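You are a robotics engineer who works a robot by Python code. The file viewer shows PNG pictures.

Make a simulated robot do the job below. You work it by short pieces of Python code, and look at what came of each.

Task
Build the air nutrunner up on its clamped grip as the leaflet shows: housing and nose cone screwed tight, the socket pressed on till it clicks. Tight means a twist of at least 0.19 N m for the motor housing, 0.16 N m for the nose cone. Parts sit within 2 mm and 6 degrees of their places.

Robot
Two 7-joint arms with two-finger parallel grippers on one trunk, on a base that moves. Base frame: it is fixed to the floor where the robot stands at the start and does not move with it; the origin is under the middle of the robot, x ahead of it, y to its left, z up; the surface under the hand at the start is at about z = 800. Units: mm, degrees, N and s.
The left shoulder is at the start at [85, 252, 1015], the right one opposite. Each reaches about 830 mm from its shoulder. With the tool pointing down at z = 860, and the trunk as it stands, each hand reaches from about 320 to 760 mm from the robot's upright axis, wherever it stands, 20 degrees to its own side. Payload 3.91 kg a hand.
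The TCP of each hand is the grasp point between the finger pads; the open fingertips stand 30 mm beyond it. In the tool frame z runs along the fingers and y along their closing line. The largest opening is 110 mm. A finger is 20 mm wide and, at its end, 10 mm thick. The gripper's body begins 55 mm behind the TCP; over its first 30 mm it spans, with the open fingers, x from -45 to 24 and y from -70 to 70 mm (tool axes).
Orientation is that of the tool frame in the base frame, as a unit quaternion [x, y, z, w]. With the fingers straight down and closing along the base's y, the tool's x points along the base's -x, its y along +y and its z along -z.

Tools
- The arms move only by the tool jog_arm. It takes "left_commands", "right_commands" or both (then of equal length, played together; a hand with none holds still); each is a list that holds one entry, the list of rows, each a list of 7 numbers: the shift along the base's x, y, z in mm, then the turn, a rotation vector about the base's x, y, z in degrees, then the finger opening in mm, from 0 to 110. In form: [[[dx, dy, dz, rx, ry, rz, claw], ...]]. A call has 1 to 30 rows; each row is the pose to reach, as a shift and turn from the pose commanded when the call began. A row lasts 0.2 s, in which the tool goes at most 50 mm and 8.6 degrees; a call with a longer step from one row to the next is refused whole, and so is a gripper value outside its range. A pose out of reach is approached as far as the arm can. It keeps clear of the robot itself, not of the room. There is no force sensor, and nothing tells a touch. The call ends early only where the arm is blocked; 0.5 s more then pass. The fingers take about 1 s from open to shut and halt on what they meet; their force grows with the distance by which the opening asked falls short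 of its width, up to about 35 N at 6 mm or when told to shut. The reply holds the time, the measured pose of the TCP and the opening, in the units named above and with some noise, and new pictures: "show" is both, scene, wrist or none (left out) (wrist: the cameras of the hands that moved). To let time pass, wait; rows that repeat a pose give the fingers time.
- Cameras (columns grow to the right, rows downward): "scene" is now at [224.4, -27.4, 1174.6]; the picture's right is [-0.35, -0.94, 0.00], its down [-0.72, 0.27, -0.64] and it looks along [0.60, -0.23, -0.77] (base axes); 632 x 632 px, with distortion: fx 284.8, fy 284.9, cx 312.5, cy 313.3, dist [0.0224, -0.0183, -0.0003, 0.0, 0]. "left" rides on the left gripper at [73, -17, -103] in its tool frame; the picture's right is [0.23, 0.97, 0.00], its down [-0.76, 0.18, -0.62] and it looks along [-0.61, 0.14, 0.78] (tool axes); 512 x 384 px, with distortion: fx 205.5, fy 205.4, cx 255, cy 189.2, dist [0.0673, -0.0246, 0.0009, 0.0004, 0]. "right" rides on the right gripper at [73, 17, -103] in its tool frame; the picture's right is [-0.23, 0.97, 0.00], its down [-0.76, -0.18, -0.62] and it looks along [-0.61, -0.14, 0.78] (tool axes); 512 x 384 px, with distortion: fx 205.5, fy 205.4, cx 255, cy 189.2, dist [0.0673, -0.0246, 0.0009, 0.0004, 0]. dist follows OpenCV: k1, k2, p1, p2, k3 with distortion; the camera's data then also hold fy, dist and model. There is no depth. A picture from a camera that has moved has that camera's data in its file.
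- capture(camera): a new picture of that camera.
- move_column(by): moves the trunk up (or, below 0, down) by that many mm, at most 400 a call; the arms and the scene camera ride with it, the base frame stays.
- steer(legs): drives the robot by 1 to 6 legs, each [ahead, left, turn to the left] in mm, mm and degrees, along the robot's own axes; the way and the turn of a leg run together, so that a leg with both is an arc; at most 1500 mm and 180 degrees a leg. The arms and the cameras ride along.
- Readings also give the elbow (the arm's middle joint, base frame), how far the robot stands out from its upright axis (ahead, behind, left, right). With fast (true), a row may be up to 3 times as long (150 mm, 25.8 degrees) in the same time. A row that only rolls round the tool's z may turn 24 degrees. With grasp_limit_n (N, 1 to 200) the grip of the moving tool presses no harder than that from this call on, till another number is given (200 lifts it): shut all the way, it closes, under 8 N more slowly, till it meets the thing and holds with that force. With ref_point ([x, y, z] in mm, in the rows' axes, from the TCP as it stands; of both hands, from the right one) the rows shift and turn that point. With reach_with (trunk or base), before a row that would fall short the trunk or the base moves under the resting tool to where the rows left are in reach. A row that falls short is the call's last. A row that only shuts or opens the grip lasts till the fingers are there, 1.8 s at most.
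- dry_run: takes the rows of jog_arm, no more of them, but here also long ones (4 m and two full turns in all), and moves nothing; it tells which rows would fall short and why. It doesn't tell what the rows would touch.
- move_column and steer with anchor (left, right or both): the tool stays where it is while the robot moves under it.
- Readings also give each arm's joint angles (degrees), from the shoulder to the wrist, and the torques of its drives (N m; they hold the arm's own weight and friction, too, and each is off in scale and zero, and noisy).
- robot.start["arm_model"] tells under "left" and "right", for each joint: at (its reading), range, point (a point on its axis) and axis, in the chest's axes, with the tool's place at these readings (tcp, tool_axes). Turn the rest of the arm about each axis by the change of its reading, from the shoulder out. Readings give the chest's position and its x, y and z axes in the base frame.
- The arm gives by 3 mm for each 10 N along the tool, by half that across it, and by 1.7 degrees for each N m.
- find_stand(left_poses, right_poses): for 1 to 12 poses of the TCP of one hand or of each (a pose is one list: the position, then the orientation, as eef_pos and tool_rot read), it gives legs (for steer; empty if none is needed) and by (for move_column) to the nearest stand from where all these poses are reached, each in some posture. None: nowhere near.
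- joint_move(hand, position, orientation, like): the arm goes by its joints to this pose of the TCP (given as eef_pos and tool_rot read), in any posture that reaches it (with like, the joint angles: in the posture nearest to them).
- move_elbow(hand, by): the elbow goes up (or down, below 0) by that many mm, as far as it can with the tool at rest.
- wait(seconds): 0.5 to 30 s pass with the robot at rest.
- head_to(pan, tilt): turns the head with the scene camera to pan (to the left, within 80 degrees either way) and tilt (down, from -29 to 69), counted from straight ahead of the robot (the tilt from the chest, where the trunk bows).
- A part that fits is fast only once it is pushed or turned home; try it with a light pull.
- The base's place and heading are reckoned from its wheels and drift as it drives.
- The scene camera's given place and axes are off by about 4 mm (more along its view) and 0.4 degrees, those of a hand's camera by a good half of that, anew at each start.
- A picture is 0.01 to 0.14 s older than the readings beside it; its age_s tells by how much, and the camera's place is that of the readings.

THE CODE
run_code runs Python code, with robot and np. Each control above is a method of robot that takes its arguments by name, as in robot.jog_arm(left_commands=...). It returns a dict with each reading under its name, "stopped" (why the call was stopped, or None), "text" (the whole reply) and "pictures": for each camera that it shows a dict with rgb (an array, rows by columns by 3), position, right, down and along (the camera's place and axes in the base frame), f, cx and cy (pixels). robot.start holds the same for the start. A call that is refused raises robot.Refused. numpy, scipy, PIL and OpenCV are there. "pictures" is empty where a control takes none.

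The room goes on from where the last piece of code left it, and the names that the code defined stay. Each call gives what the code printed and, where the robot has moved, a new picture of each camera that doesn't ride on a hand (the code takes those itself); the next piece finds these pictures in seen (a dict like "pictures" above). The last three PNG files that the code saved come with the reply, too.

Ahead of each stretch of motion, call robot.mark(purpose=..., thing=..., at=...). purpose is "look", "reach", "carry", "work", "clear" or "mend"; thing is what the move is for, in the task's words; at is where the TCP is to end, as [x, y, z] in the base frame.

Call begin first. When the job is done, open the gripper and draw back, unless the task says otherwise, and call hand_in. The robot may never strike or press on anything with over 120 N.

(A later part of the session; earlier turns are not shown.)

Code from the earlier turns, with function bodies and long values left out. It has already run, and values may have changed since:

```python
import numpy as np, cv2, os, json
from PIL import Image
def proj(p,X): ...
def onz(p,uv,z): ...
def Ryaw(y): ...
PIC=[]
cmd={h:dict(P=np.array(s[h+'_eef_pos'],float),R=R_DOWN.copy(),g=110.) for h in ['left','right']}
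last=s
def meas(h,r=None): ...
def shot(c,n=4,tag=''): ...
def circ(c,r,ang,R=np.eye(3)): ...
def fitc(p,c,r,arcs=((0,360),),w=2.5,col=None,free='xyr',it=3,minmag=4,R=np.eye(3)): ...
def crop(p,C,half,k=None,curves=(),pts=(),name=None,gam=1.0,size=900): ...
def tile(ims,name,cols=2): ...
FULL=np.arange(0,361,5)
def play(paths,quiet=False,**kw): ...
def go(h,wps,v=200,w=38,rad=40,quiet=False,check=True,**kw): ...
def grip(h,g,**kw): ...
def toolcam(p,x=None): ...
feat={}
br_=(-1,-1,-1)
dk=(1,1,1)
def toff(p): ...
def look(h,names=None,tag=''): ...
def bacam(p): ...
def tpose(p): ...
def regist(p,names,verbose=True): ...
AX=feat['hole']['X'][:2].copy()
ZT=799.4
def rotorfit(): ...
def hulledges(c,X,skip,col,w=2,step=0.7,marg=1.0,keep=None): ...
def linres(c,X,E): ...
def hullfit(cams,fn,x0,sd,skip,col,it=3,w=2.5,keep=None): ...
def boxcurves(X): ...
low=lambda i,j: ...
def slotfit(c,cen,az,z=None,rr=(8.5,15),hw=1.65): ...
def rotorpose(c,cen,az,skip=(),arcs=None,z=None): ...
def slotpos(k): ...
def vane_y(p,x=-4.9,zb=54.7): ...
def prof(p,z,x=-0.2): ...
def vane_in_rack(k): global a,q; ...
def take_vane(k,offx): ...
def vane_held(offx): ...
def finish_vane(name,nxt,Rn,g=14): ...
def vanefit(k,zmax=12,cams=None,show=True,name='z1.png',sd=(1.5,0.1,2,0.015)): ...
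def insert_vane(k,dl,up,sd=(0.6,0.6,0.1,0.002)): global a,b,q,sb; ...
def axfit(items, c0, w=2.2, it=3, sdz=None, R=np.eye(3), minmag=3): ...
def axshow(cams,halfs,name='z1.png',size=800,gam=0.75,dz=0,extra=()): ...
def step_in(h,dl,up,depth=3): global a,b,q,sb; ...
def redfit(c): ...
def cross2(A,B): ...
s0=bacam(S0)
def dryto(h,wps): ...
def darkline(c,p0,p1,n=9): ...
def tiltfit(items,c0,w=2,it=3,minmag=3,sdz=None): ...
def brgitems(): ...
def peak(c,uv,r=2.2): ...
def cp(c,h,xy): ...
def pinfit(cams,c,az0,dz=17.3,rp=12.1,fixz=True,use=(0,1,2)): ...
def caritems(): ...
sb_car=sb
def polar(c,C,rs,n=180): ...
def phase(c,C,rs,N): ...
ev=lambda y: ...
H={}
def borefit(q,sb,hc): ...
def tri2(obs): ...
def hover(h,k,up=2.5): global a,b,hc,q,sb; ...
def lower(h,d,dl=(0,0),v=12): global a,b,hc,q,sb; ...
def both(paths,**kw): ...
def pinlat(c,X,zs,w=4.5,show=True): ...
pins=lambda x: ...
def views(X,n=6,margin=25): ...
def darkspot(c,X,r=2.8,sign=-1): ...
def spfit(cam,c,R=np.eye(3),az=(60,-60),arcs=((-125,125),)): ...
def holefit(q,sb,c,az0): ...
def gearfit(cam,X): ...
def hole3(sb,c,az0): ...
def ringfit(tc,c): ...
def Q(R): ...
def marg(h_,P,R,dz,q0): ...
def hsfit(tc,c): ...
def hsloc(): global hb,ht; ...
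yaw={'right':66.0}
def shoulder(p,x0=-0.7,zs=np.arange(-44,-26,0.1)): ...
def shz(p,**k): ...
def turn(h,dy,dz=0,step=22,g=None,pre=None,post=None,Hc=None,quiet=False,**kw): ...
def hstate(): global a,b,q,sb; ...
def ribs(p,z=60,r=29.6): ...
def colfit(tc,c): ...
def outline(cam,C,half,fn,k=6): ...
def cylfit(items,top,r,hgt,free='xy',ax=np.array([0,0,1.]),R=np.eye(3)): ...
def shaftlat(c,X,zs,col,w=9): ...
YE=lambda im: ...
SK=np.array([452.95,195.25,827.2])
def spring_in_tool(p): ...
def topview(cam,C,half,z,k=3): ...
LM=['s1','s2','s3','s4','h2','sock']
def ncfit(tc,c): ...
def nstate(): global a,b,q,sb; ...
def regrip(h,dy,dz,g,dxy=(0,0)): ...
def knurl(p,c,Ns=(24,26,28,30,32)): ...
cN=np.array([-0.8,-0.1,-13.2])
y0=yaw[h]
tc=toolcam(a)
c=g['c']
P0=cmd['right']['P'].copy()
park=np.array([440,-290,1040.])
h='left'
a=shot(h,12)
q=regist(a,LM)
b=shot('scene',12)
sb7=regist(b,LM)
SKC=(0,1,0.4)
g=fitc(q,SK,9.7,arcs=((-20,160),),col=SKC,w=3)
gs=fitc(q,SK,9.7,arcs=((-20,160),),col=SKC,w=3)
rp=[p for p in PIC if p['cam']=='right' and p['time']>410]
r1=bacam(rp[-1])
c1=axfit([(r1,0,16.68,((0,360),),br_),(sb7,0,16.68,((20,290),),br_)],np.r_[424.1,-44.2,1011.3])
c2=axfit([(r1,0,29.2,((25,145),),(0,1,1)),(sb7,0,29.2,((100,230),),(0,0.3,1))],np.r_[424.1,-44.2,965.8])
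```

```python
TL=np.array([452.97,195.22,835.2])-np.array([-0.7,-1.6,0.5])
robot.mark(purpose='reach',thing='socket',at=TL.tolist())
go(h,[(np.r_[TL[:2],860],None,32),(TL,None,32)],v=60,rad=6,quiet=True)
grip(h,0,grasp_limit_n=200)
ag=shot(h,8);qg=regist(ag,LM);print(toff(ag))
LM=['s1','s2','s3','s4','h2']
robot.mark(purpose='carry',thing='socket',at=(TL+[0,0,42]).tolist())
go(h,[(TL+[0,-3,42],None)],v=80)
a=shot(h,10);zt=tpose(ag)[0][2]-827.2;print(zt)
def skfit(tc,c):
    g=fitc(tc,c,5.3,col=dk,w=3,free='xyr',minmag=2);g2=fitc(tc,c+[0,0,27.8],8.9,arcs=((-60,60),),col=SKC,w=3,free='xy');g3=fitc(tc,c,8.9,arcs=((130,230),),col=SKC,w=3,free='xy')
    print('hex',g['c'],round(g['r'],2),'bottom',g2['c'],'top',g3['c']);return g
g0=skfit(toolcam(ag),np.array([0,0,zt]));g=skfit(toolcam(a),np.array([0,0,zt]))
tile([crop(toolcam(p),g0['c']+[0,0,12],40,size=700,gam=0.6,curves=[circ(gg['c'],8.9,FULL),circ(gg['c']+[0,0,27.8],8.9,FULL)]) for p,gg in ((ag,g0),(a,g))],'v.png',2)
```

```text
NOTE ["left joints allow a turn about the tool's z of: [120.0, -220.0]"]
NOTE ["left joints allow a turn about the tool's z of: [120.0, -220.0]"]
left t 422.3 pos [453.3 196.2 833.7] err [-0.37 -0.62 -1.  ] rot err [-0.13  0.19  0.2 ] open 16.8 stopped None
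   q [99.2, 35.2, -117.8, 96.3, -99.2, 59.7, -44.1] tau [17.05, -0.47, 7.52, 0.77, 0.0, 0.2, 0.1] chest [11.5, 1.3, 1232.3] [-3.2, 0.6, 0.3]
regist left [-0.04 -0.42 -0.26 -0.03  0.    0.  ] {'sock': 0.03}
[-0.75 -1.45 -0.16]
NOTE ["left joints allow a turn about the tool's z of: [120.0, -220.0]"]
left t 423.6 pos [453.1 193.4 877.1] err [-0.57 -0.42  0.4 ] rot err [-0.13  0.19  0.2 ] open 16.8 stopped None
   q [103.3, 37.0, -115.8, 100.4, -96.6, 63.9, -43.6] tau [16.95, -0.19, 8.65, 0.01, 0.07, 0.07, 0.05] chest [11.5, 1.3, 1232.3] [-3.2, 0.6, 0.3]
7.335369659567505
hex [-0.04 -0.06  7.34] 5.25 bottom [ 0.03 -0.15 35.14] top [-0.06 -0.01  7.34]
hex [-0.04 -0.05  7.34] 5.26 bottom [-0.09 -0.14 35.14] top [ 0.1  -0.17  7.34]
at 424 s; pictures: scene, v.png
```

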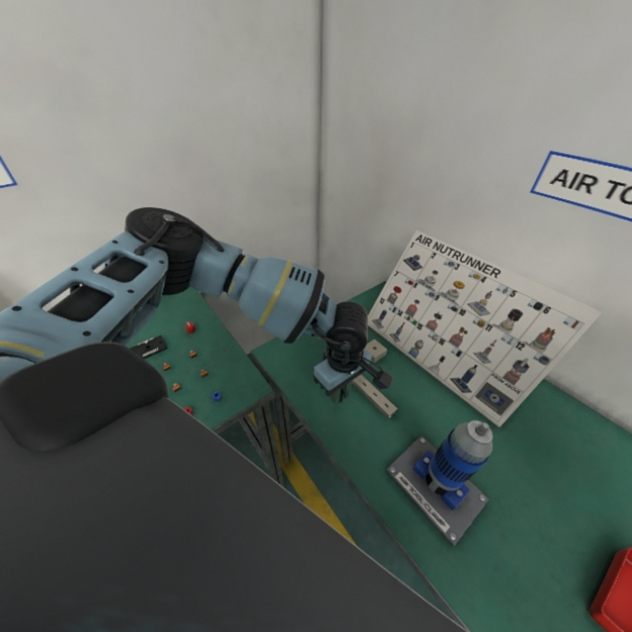

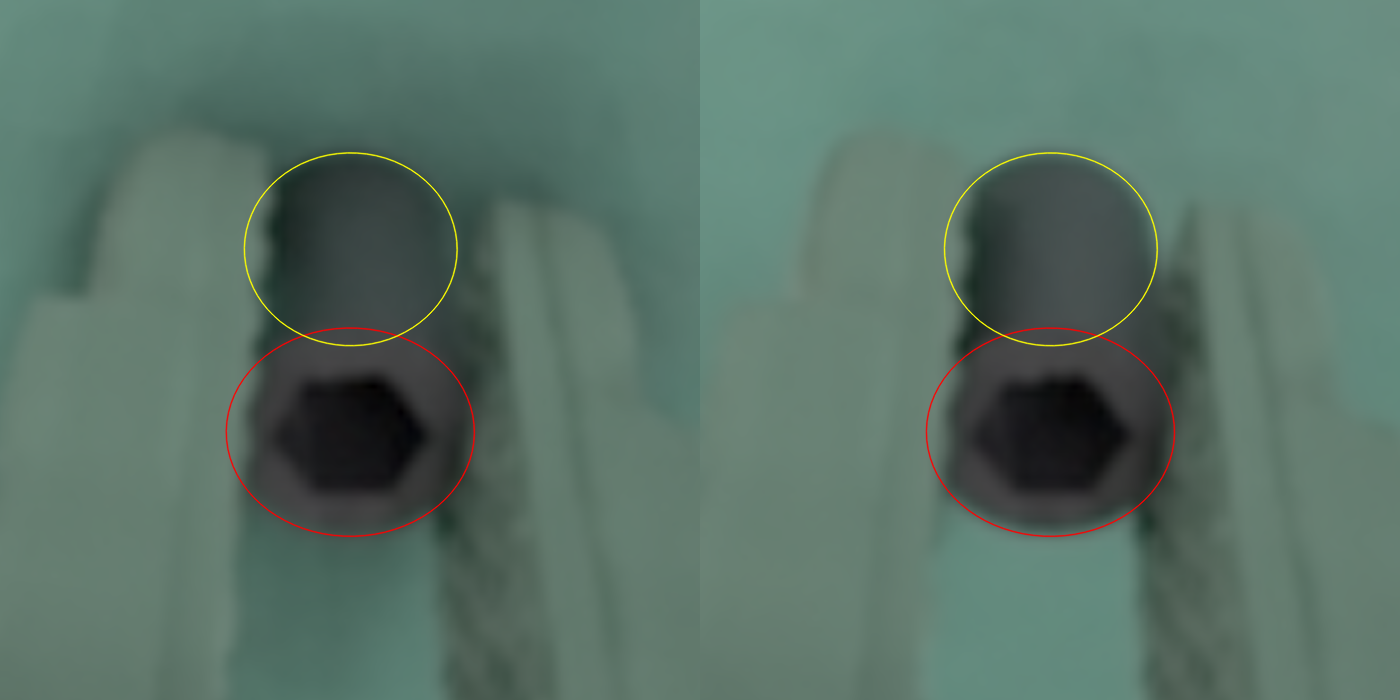

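```python
H['left']=np.array([-0.04,-0.08,7.34]);KB=H['left']+[0,0,27.8]
Rl=Ryaw(71);T=np.r_[423.9,-44.4,1031.5+14]-Rl@KB-[-0.7,-1.2,0]
robot.mark(purpose='carry',thing='socket',at=T.tolist())
go(h,[(np.r_[445,130,1020],None),(np.r_[T[:2]+[2,26],1098],None),(T,Rl)],v=160,rad=35)
a,q,b,sb=look(h);Pt,Rt=tpose(a);hb=Pt+Rt@KB;print('bottom',hb,toff(a));skfit(toolcam(a),H[h])
c1=axfit([(q,0,16.68,((130,380),),br_),(sb7,0,16.68,((20,290),),br_)],np.r_[424.,-44.3,1012.5])
c2=axfit([(q,0,29.2,((190,310),),(0,1,1)),(sb7,0,29.2,((100,230),),(0,0.3,1))],np.r_[424.1,-44.2,966.3]);print(c1[2]-c2[2])
cv=[circ(np.r_[423.9,-44.4,1031.5],4.9,FULL),circ(np.r_[423.9,-44.4,1019],6.25,FULL),circ(c1,16.68,FULL),circ(hb,8.9,FULL)]
tile([crop(q,np.r_[AX,1030],40,size=700,gam=0.8,curves=cv),crop(q,np.r_[AX,1030],40,size=700,gam=0.8),crop(sb,np.r_[AX,1030],30,size=700,gam=0.8,curves=cv)],'v.png',3)
```

```text
NOTE ["left joints allow a turn about the tool's z of: [140.0, -220.0]"]
left t 426.9 pos [ 424.6  -44.4 1081.3] err [ 0.09 -1.19  0.66] rot err [-0.16  0.03  0.2 ] open 16.8 stopped None
   q [119.7, 5.5, -100.2, 90.1, -74.9, 81.4, -26.6] tau [17.8, 1.27, 8.75, -1.68, -0.12, 0.04, 0.12] chest [11.2, 1.0, 1233.8] [-3.2, 0.6, 0.3]
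regist left [ 0.01  0.12 -0.37  0.   -0.01  0.07] {'s1': 0.25, 's2': 0.05, 's4': 0.32, 'h2': 0.1}
regist scene [ 0.07 -0.25 -0.06 -0.05 -0.02 -0.06] {'s3': 0.19, 's4': 0.04, 'h2': 0.1}
bottom [ 423.88  -44.36 1045.66] [-0.63 -1.11  0.16]
hex [-0.05  0.02  7.34] 5.21 bottom [ 0.01 -0.23 35.14] top [ 0.16 -0.12  7.34]
axfit [ 424.    -44.03 1013.52] ['-0.09/59', '-0.04/68']
axfit [423.91 -44.15 966.98] ['0.02/29', '0.01/26']
46.539692518232755
at 427 s; pictures: scene
```

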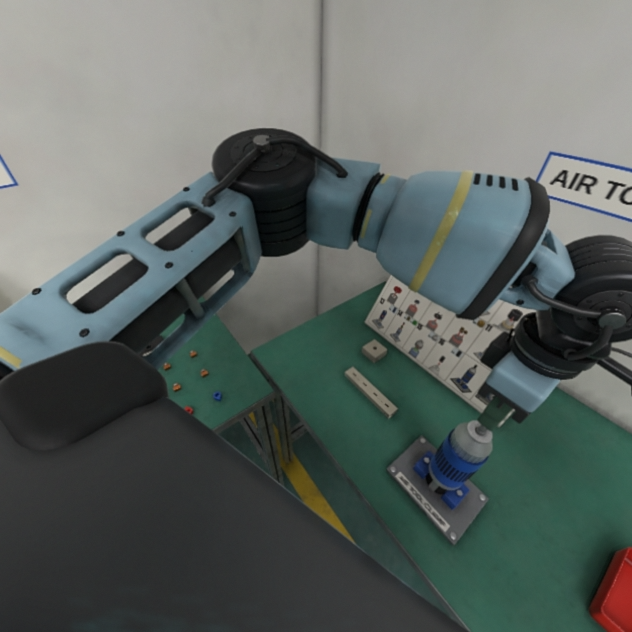

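View /tmp/v.png

```text
The path /tmp/v.png does not exist. Please provide a valid path.
```

```python
tile([crop(q,np.r_[AX,1030],40,size=700,gam=0.8,curves=cv),crop(q,np.r_[AX,1030],40,size=700,gam=0.8)],'w.png',2)
```

```text
at 427 s; pictures: w.png
```

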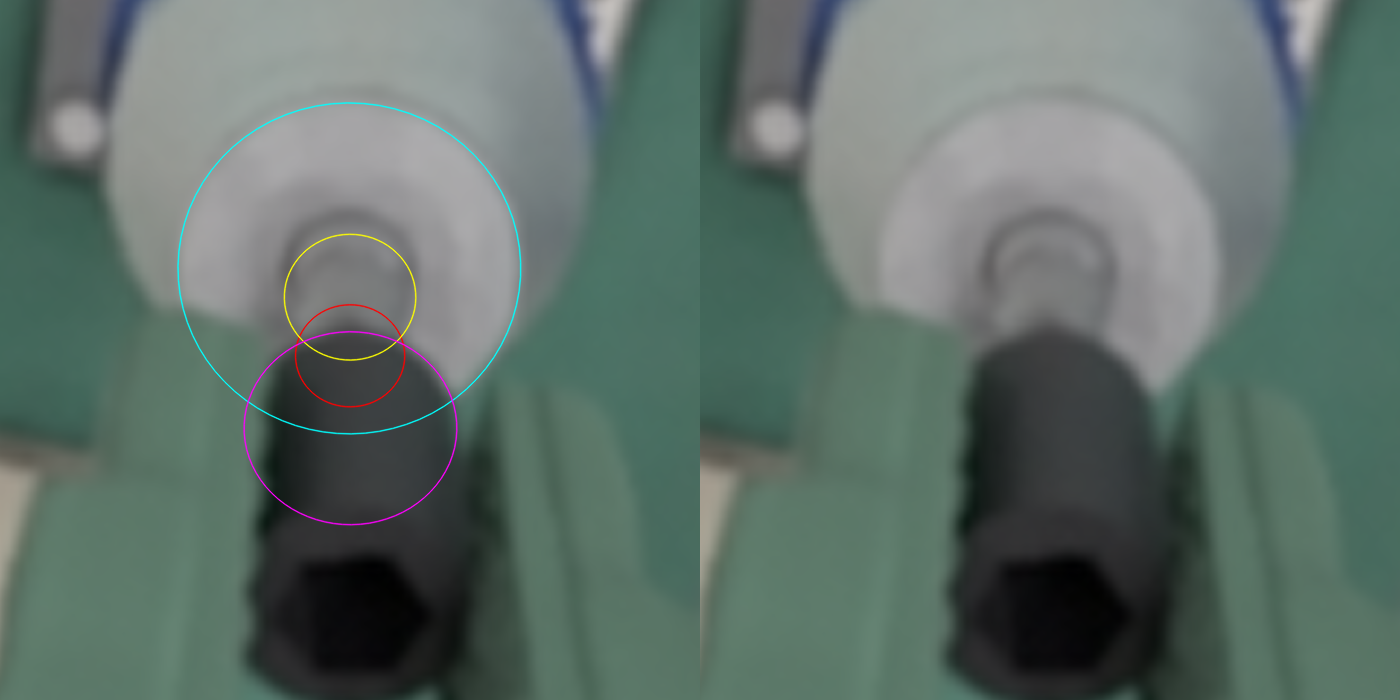

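```python
lower(h,hb[2]-1035.0,(0.1,0.2),v=18);Pt,Rt=tpose(a);hb=Pt+Rt@KB;print('bottom',hb)
c1=axfit([(q,0,16.68,((165,340),),br_),(sb7,0,16.68,((20,290),),br_)],np.r_[424.,-44.1,1013.4],sdz=0.1)
cv=[circ(np.r_[424,-44.1,1032.3],4.9,FULL),circ(np.r_[424,-44.1,1019.6],6.25,FULL),circ(c1,16.68,FULL),circ(hb,8.9,FULL)]
tile([crop(q,np.r_[AX,1030],40,size=700,gam=0.8,curves=cv),crop(sb,np.r_[AX,1030],30,size=700,gam=0.8,curves=cv)],'w.png',2)
```

```text
NOTE ["left joints allow a turn about the tool's z of: [140.0, -210.0]"]
regist left [-0.17  0.35 -0.31  0.04  0.01  0.01] {'s2': 0.16, 's4': 0.35, 'h2': 0.16}
regist scene [ 0.06 -0.25  0.   -0.06 -0.01 -0.04] {'s1': 0.09, 's3': 0.19, 's4': 0.07, 'h2': 0.13}
went down 10.64 of 10.66 dtau [-0.16 -0.62  0.47 -0.01  0.03  0.12 -0.01] [-0.7  -0.95  0.18] held [ 423.98  -43.96 1062.82]
bottom [ 423.89  -44.01 1035.02]
axfit [ 424.18  -43.85 1013.41] ['-0.09/39', '-0.01/68']
at 428 s; pictures: scene, w.png
```

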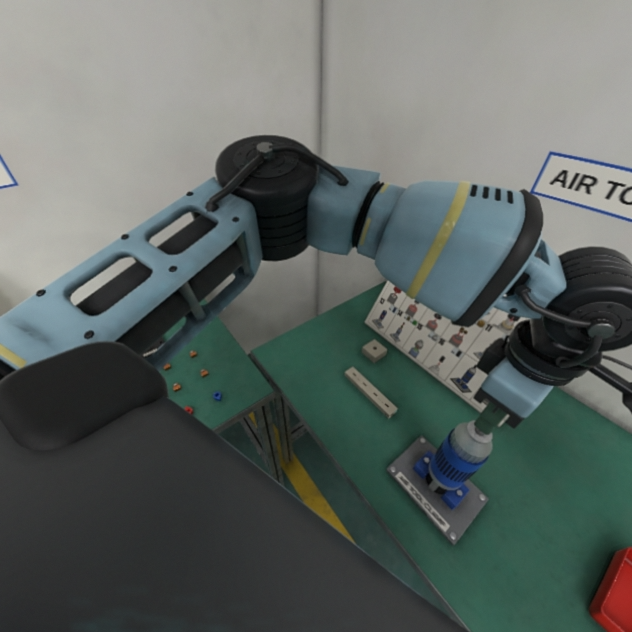

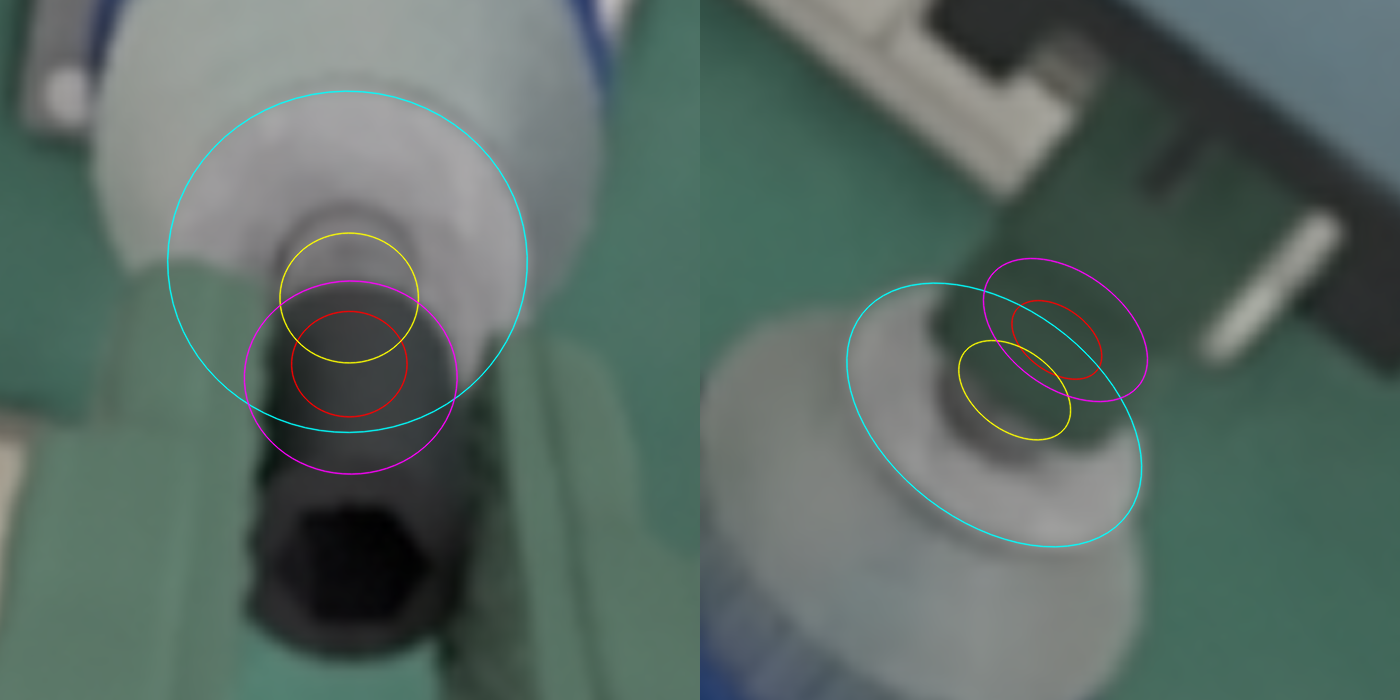

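```python
robot.mark(purpose='work',thing='socket',at=(cmd[h]['P']-[0,0,16]).tolist())
def kstate():
    global hb
    Pt,Rt=tpose(a);g=fitc(toolcam(a),H[h],5.25,col=dk,w=3,free='z',minmag=2);hb=Pt+Rt@(g['c']+[0,0,27.8]);print('   socket top in tool',g['c'][2].round(2),'bottom',hb,'lag',toff(a)[2].round(2),'tau',last[h+'_joint torques'][:4]);return g['c'][2]
kstate()
for d in (6.5,4.5,3.0,3.0):
    lower(h,d,(0.05,0),v=9);z=kstate()
    if toff(a)[2]>1.3 or abs(z-7.34)>0.7: break
tile([crop(q,np.r_[AX,1025],45,size=700,gam=0.8),crop(sb,np.r_[AX,1025],30,size=700,gam=0.8)],'w.png',2)
```

```text
socket top in tool 7.34 bottom [ 423.89  -44.01 1035.02] lag 0.18 tau [17.64, 0.65, 9.22, -1.69]
NOTE ["left joints allow a turn about the tool's z of: [140.0, -210.0]"]
regist left [-0.39  0.22 -0.14  0.02  0.05  0.02] {'s2': 0.1, 's4': 0.19, 'h2': 0.17}
regist scene [ 0.06 -0.22 -0.03 -0.04 -0.02 -0.08] {'s3': 0.24, 's4': 0.04, 'h2': 0.14}
went down 6.14 of 6.50 dtau [-0.7  -0.72 -1.06  0.2   0.17  0.19 -0.02] [-1.1  -1.39  0.54] held [ 423.64  -44.41 1056.68]
   socket top in tool 7.24 bottom [ 423.59  -44.48 1028.98] lag 0.54 tau [16.94, -0.07, 8.16, -1.49]
NOTE ["left joints allow a turn about the tool's z of: [140.0, -210.0]"]
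regist left [-0.11  0.47 -0.18  0.05 -0.    0.01] {'s2': 0.08, 's4': 0.24, 'h2': 0.19}
regist scene [ 0.06 -0.23  0.01 -0.05 -0.01 -0.05] {'s1': 0.08, 's3': 0.22, 's4': 0.06, 'h2': 0.09}
went down 2.25 of 4.50 dtau [-1.77  0.64 -1.22  0.47 -0.12 -0.26  0.  ] [-1.11 -2.02  2.79] held [ 423.69  -45.03 1054.43]
   socket top in tool 7.27 bottom [ 423.66  -45.05 1026.7 ] lag 2.79 tau [15.17, 0.57, 6.94, -1.02]
at 431 s; pictures: scene, w.png
```

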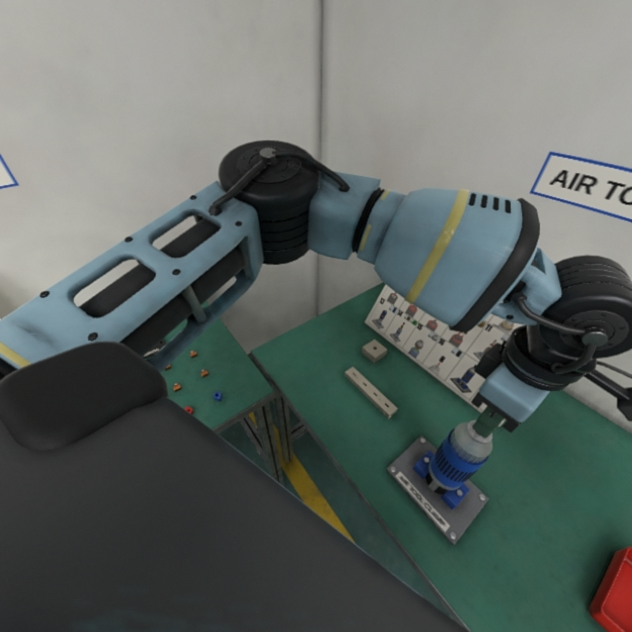

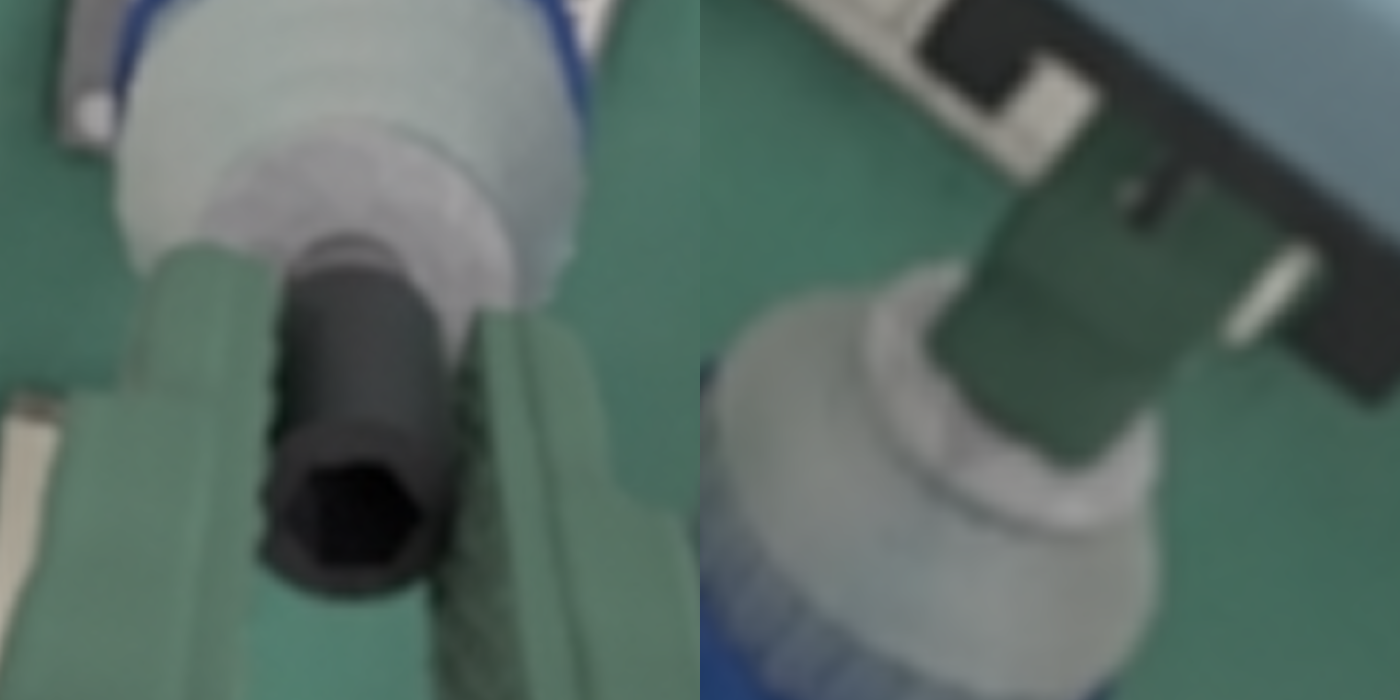

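```python
for d in (3.0,3.0,3.0):
    lower(h,d,(0,0.1),v=7);z=kstate()
    if hb[2]<1021 or abs(z-7.34)>1.0: break
tile([crop(q,np.r_[AX,1025],45,size=700,gam=0.8),crop(sb,np.r_[AX,1025],30,size=700,gam=0.8)],'w.png',2)
```

```text
NOTE ["left joints allow a turn about the tool's z of: [140.0, -210.0]"]
regist left [-0.2   0.2  -0.14  0.02  0.02  0.01] {'s2': 0.1, 's4': 0.16, 'h2': 0.14}
regist scene [ 0.02 -0.24  0.05 -0.06 -0.02 -0.06] {'s3': 0.12, 's4': 0.05, 'h2': 0.11}
went down 1.01 of 3.00 dtau [-1.91 -0.59 -1.25 -0.05 -0.12 -0.15 -0.03] [-1.17 -1.83  4.78] held [ 423.63  -44.76 1053.42]
   socket top in tool 7.28 bottom [ 423.65  -44.85 1025.68] lag 4.78 tau [13.26, -0.02, 5.69, -1.07]
NOTE ["left joints allow a turn about the tool's z of: [140.0, -210.0]"]
regist left [-0.12  0.45 -0.24  0.05 -0.01  0.04] {'s2': 0.06, 's4': 0.28, 'h2': 0.2}
regist scene [ 0.07 -0.24 -0.04 -0.06 -0.   -0.04] {'s1': 0.12, 's3': 0.16, 's4': 0.05, 'h2': 0.08}
went down 1.58 of 3.00 dtau [-0.34 -0.08 -1.66  0.6   0.01  0.09  0.08] [-0.9  -1.93  6.21] held [ 423.91  -44.76 1051.85]
   socket top in tool 7.26 bottom [ 423.94  -44.89 1024.12] lag 6.21 tau [12.92, -0.1, 4.03, -0.47]
NOTE ["left joints allow a turn about the tool's z of: [140.0, -210.0]"]
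regist left [ 0.19  0.19 -0.28  0.02 -0.05  0.02] {'s2': 0.09, 's4': 0.25, 'h2': 0.12}
regist scene [ 0.04 -0.24  0.02 -0.06 -0.01 -0.04] {'s1': 0.09, 's3': 0.17, 's4': 0.06, 'h2': 0.1}
went down 3.87 of 3.00 dtau [ 0.46  0.22  0.92 -0.38  0.09  0.07 -0.12] [-1.05 -2.3   5.34] held [ 423.76  -45.02 1047.97]
   socket top in tool 7.3 bottom [ 423.8   -45.11 1020.22] lag 5.34 tau [13.38, 0.12, 4.95, -0.85]
at 434 s; pictures: scene, w.png
```

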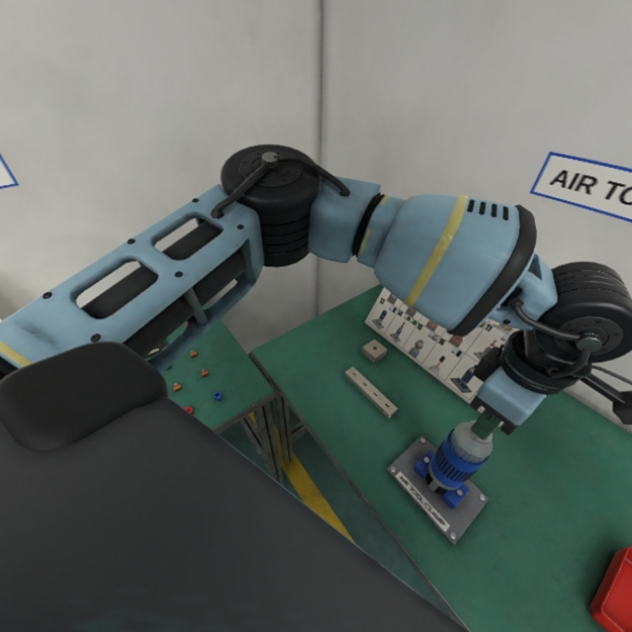

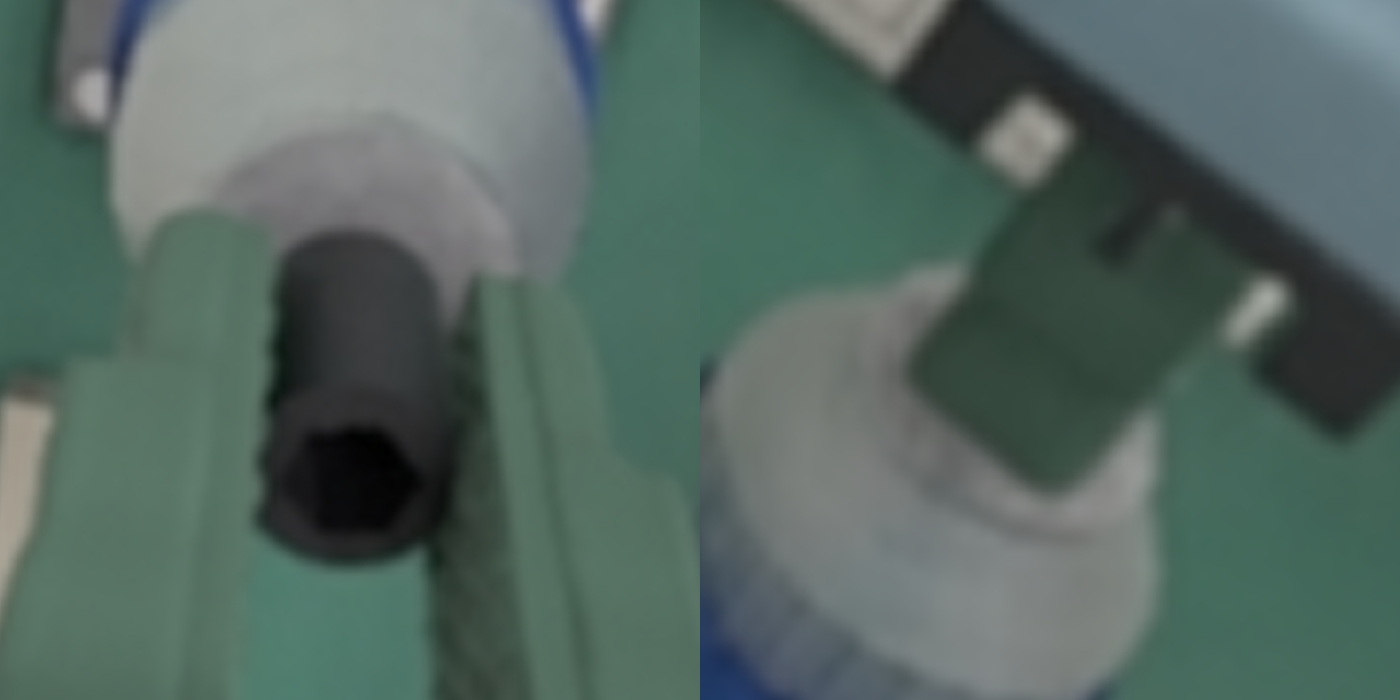

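```python
lower(h,3.5,(0,0),v=7);z=kstate();z_home=hb[2]
```

```text
NOTE ["left joints allow a turn about the tool's z of: [140.0, -210.0]"]
regist left [ 0.18  0.2  -0.24  0.02 -0.05  0.03] {'s2': 0.06, 's4': 0.26, 'h2': 0.15}
regist scene [ 0.06 -0.23 -0.06 -0.06 -0.   -0.04] {'s1': 0.08, 's3': 0.18, 'h2': 0.05}
went down 0.10 of 3.50 dtau [-1.86  0.11 -1.73  0.52 -0.1  -0.01  0.11] [-0.86 -2.19  8.73] held [ 423.95  -44.92 1047.87]
   socket top in tool 7.31 bottom [ 423.99  -45.04 1020.1 ] lag 8.73 tau [11.52, 0.23, 3.22, -0.33]
at 436 s; pictures: scene
```

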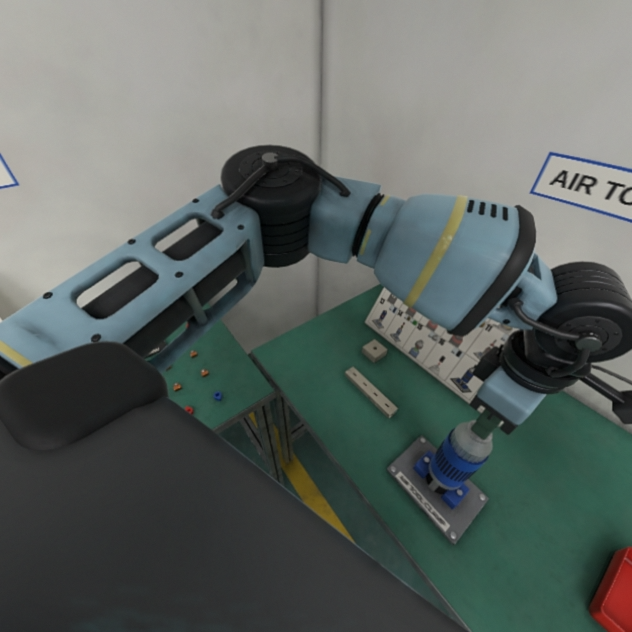

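```python
lower(h,-11.6,(0,-0.3),v=10);z=kstate();print('rose',hb[2]-z_home)
```

```text
NOTE ["left joints allow a turn about the tool's z of: [140.0, -210.0]"]
regist left [ 0.06  0.19 -0.34  0.02 -0.03  0.02] {'s2': 0.11, 's4': 0.3, 'h2': 0.12}
regist scene [ 0.05 -0.23 -0.02 -0.06 -0.01 -0.02] {'s1': 0.06, 's3': 0.14, 's4': 0.08, 'h2': 0.12}
went down -1.68 of -11.60 dtau [ 9.4   1.48  8.23 -1.06  0.23  0.28 -0.06] [-0.64 -1.14 -1.19] held [ 424.14  -44.15 1049.55]
   socket top in tool 7.33 bottom [ 424.1   -44.2  1021.77] lag -1.19 tau [20.92, 1.71, 11.45, -1.39]
rose 1.6636681700611007
at 437 s; pictures: scene
```

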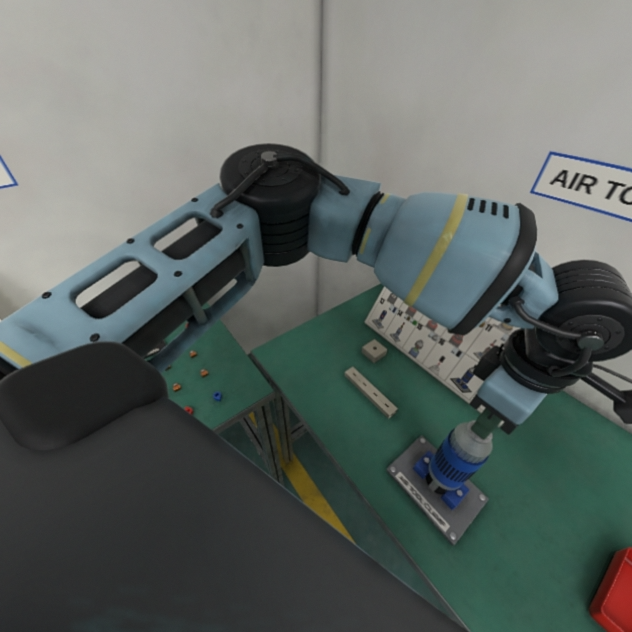

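```python
z1=hb[2];lower(h,-1.3,(0,0),v=5);z=kstate();print('rose further',hb[2]-z1,'lag',toff(a)[2])
if hb[2]-z1<0.7:
    lower(h,5.5,(0,0),v=8);z=kstate();print('back to',hb[2],'home was',z_home)
```

```text
NOTE ["left joints allow a turn about the tool's z of: [140.0, -210.0]"]
regist left [ 0.1   0.36 -0.21  0.04 -0.03  0.01] {'s2': 0.08, 's4': 0.26, 'h2': 0.18}
regist scene [ 0.07 -0.26 -0.05 -0.07 -0.01 -0.04] {'s3': 0.14, 's4': 0.05, 'h2': 0.14}
went down 0.28 of -1.30 dtau [ 1.21  0.15  0.55 -0.9  -0.26 -0.11  0.02] [-0.67 -1.25 -2.77] held [ 424.1   -44.26 1049.27]
   socket top in tool 7.3 bottom [ 424.03  -44.31 1021.5 ] lag -2.77 tau [22.13, 1.86, 12.0, -2.29]
rose further -0.26442977228998643 lag -2.769864488197527
NOTE ["left joints allow a turn about the tool's z of: [140.0, -210.0]"]
regist left [-0.35  0.47 -0.36  0.06  0.03  0.01] {'s2': 0.15, 's4': 0.32, 'h2': 0.15}
regist scene [ 0.06 -0.25 -0.01 -0.05 -0.02 -0.05] {'s1': 0.1, 's3': 0.23, 's4': 0.02, 'h2': 0.15}
went down 0.72 of 5.50 dtau [-5.08 -1.87 -3.52  1.19  0.16 -0.36  0.04] [-0.84 -1.97  2.01] held [ 423.97  -44.98 1048.55]
   socket top in tool 7.3 bottom [ 423.99  -45.01 1020.78] lag 2.01 tau [17.05, -0.01, 8.48, -1.1]
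back to 1020.7846892717241 home was 1020.1038578800603
at 439 s; pictures: scene
```

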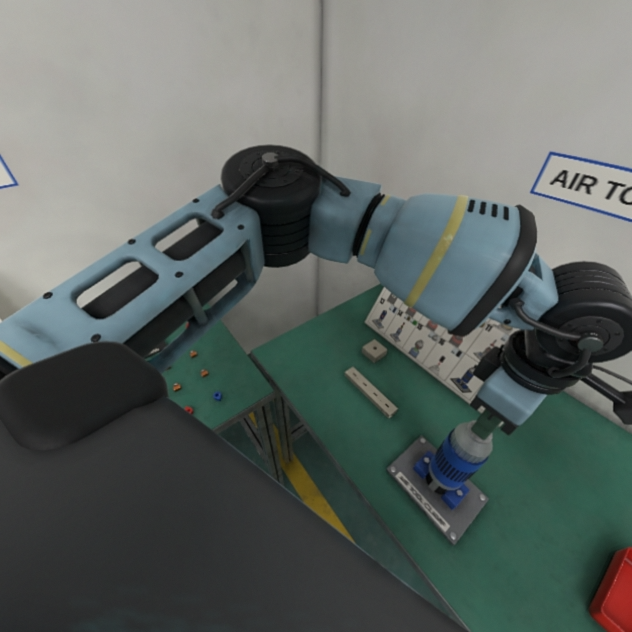

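```python
P0=cmd[h]['P'].copy();park=np.array([455,190,1085.])
robot.mark(purpose='clear',thing='socket',at=park.tolist())
grip(h,44,quiet=True)
go(h,[(P0+[0,0,12]+15*ev(71),None,44),(P0+60*ev(71)+[0,0,26],None,60),(park,None,70)],v=170,rad=15)
b=shot('scene',12);sb8=regist(b,LM);al=shot('left',6);ar=shot('right',6)
cv=[circ(np.r_[424,-44.3,1048.3],8.9,FULL),circ(np.r_[424,-44.1,1013.2],16.68,FULL)]
tile([crop(sb8,np.r_[AX,960],62,size=800,gam=0.8),crop(sb8,np.r_[AX,1025],26,size=800,gam=0.8,curves=cv)],'w.png',2)
tile([cv2.resize(np.clip(p['f32'],0,255).astype(np.uint8),(768,576)) for p in (al,ar)],'x.png',2)
```

```text
NOTE ["left joints allow a turn about the tool's z of: [140.0, -210.0]"]
NOTE ["left joints allow a turn about the tool's z of: [120.0, -230.0]"]
left t 442.7 pos [ 454.4  189.5 1086.4] err [-0.6 -0.5  1.4] rot err [-0.03 -0.16  0.13] open 70.7 stopped None
   q [122.6, 41.2, -104.1, 106.4, -78.0, 84.0, -45.8] tau [16.54, -1.45, 8.9, -1.33, 0.04, 0.23, 0.09] chest [9.3, 0.4, 1232.7] [-3.2, 0.6, 0.3]
regist scene [ 0.16 -0.29 -0.21 -0.07  0.   -0.01] {'s1': 0.18, 's2': 0.05, 's3': 0.28, 's4': 0.1, 'h2': 0.09}
at 443 s; pictures: scene, w.png, x.png
```

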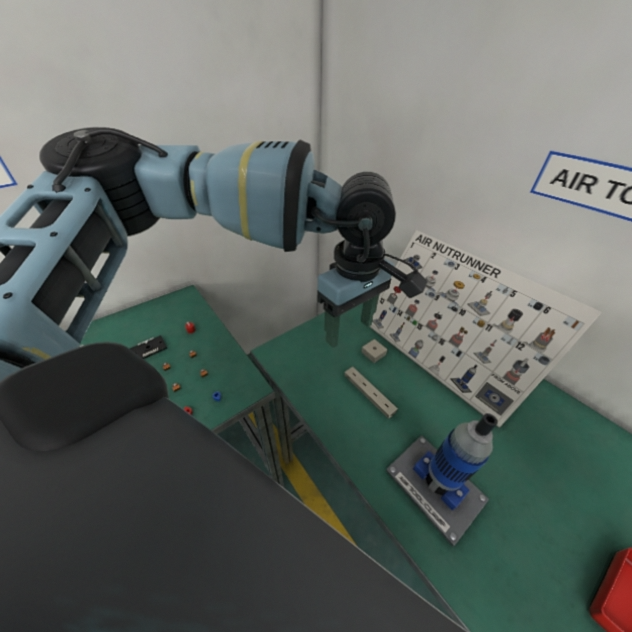

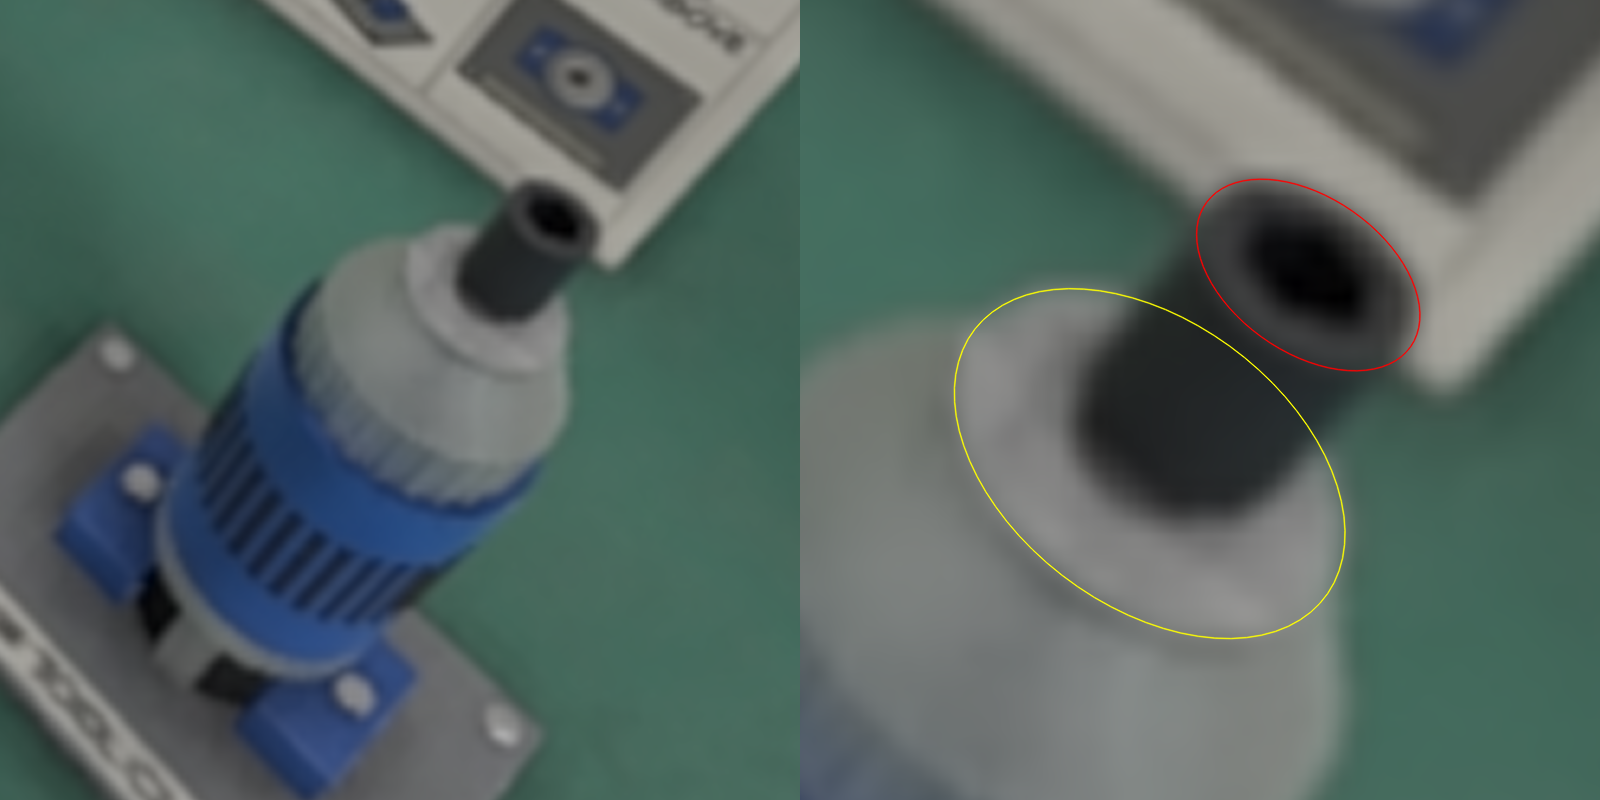

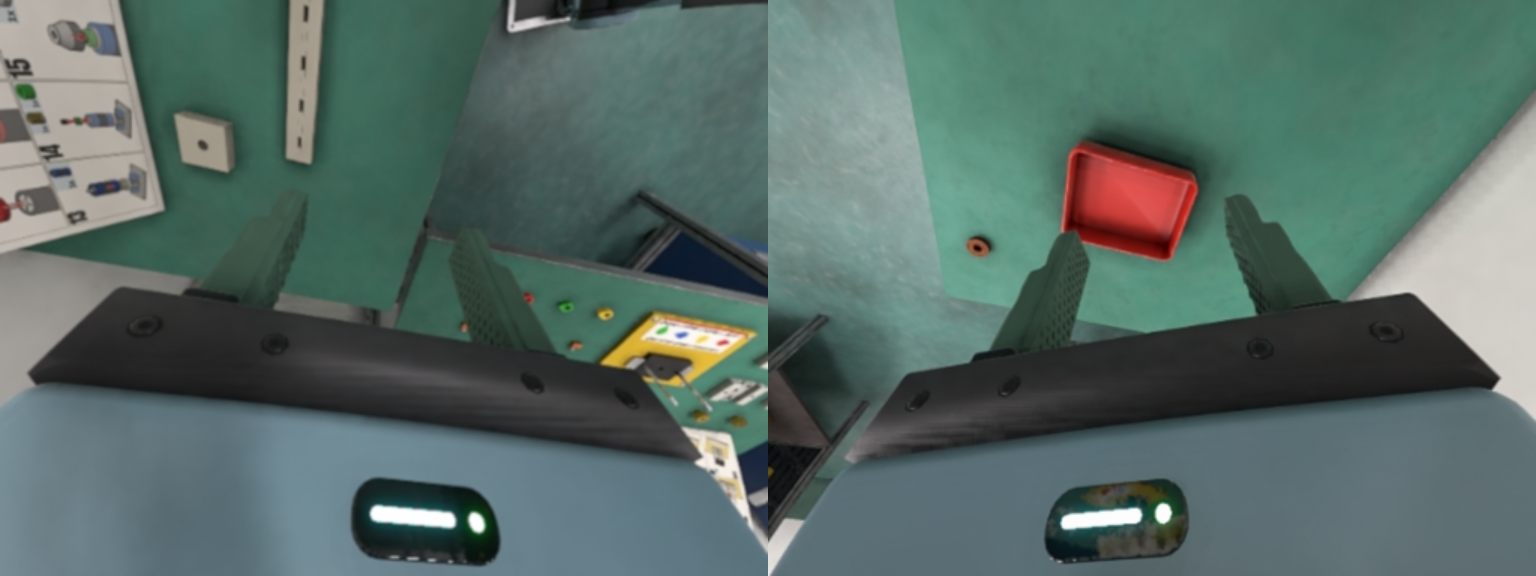

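```python
A=np.array([750,280,ZT]);B=np.array([608,-122,ZT]);u=(B-A)/np.linalg.norm(B-A);nn=np.array([0.943,-0.333,0]);up=nn*np.sin(np.radians(30))+np.array([0,0,np.cos(np.radians(30))])
def rect(cam,k=3.4):
    U,V=np.meshgrid(np.arange(-15,445,1/k),np.arange(320,-10,-1/k));W=A+U[...,None]*u+V[...,None]*up;uv=proj(cam,W.reshape(-1,3)).reshape(*U.shape,2).astype(np.float32)
    return np.clip(cv2.remap(cam['f32'].astype(np.float32),uv[...,0],uv[...,1],cv2.INTER_CUBIC)*1.3,0,255).astype(np.uint8)
Image.fromarray(rect(sb_car)).save('l.png')
rc=bacam(ar);X=onz(rc,np.array([(978-768)/1.5,246/1.5]),ZT+3);print(X)
tile([crop(rc,X,16,size=400),crop(s0,X,14,size=400)],'x.png',2)
```

```text
[ 217.07 -412.    802.4 ]
at 443 s; pictures: l.png, x.png
```

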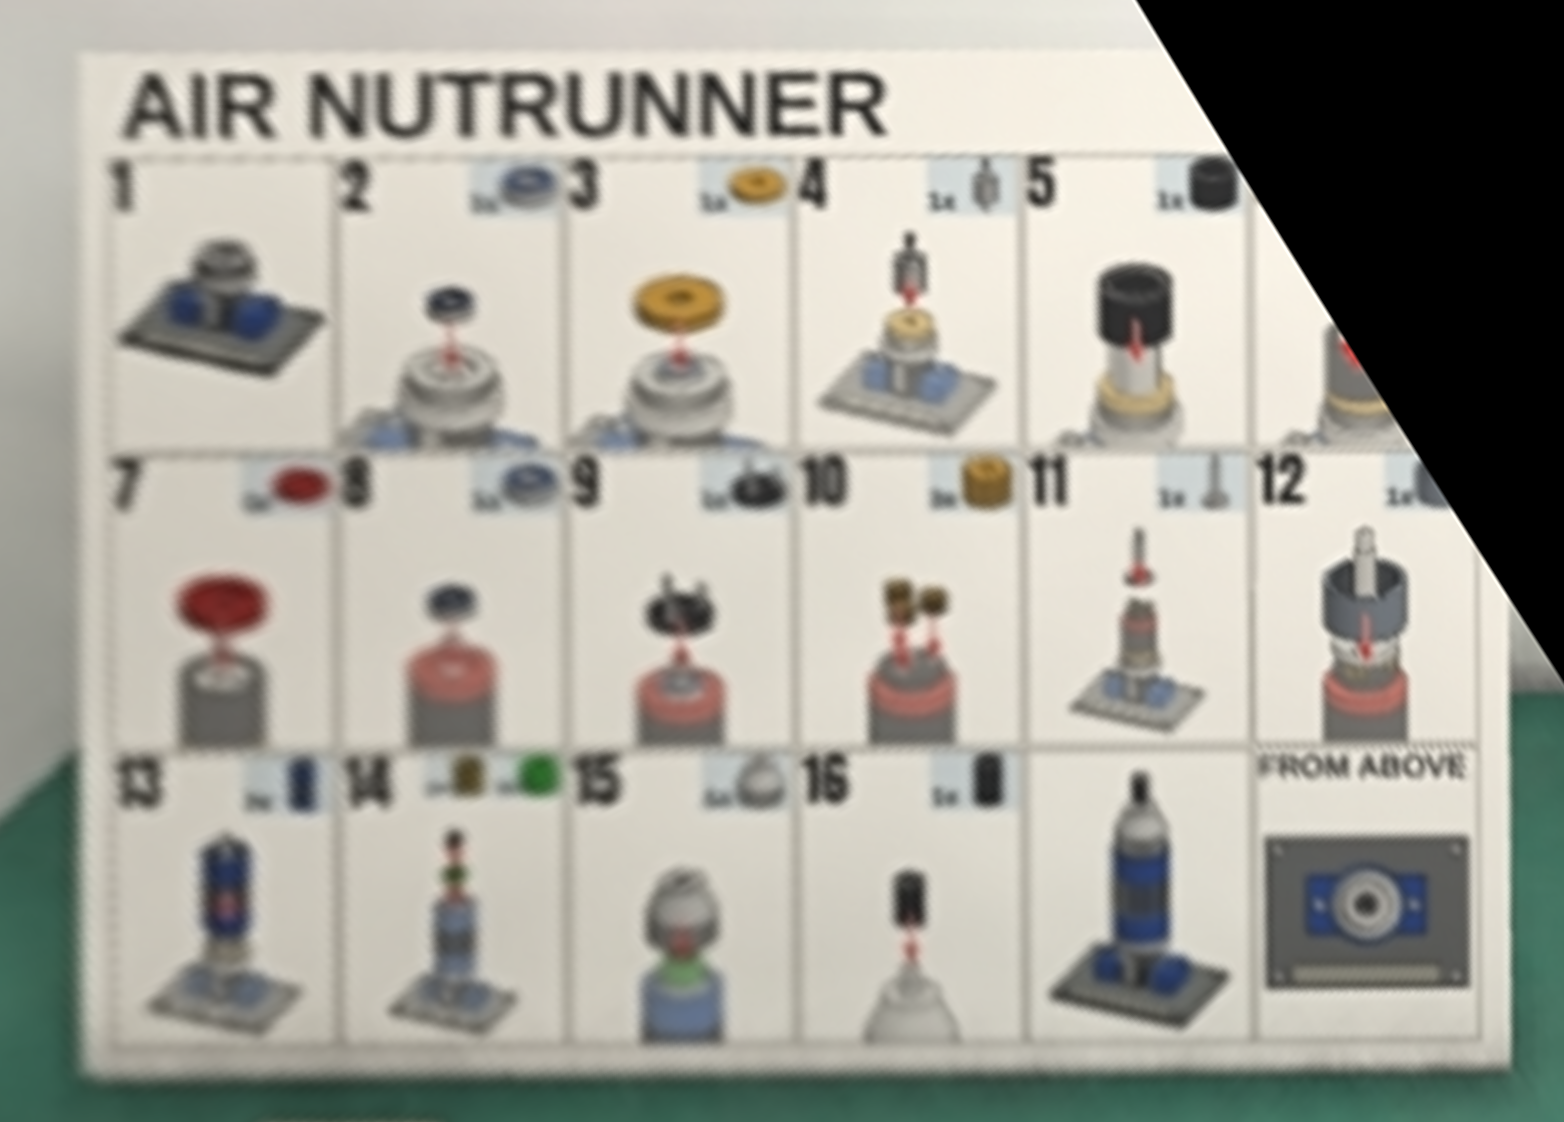

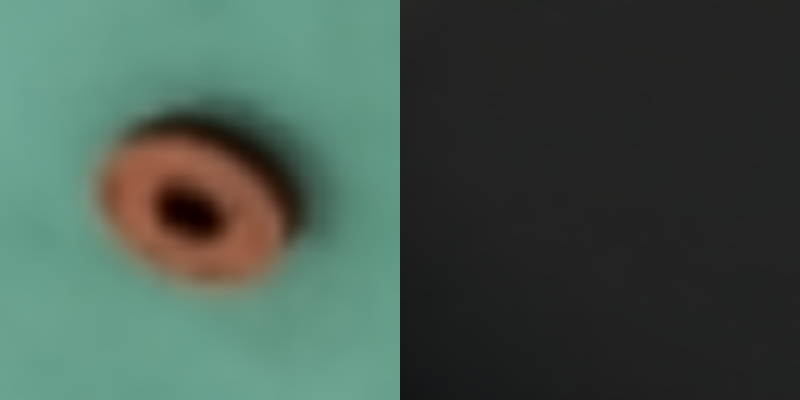

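Request:
hand_in()

```text
Handed in.
```

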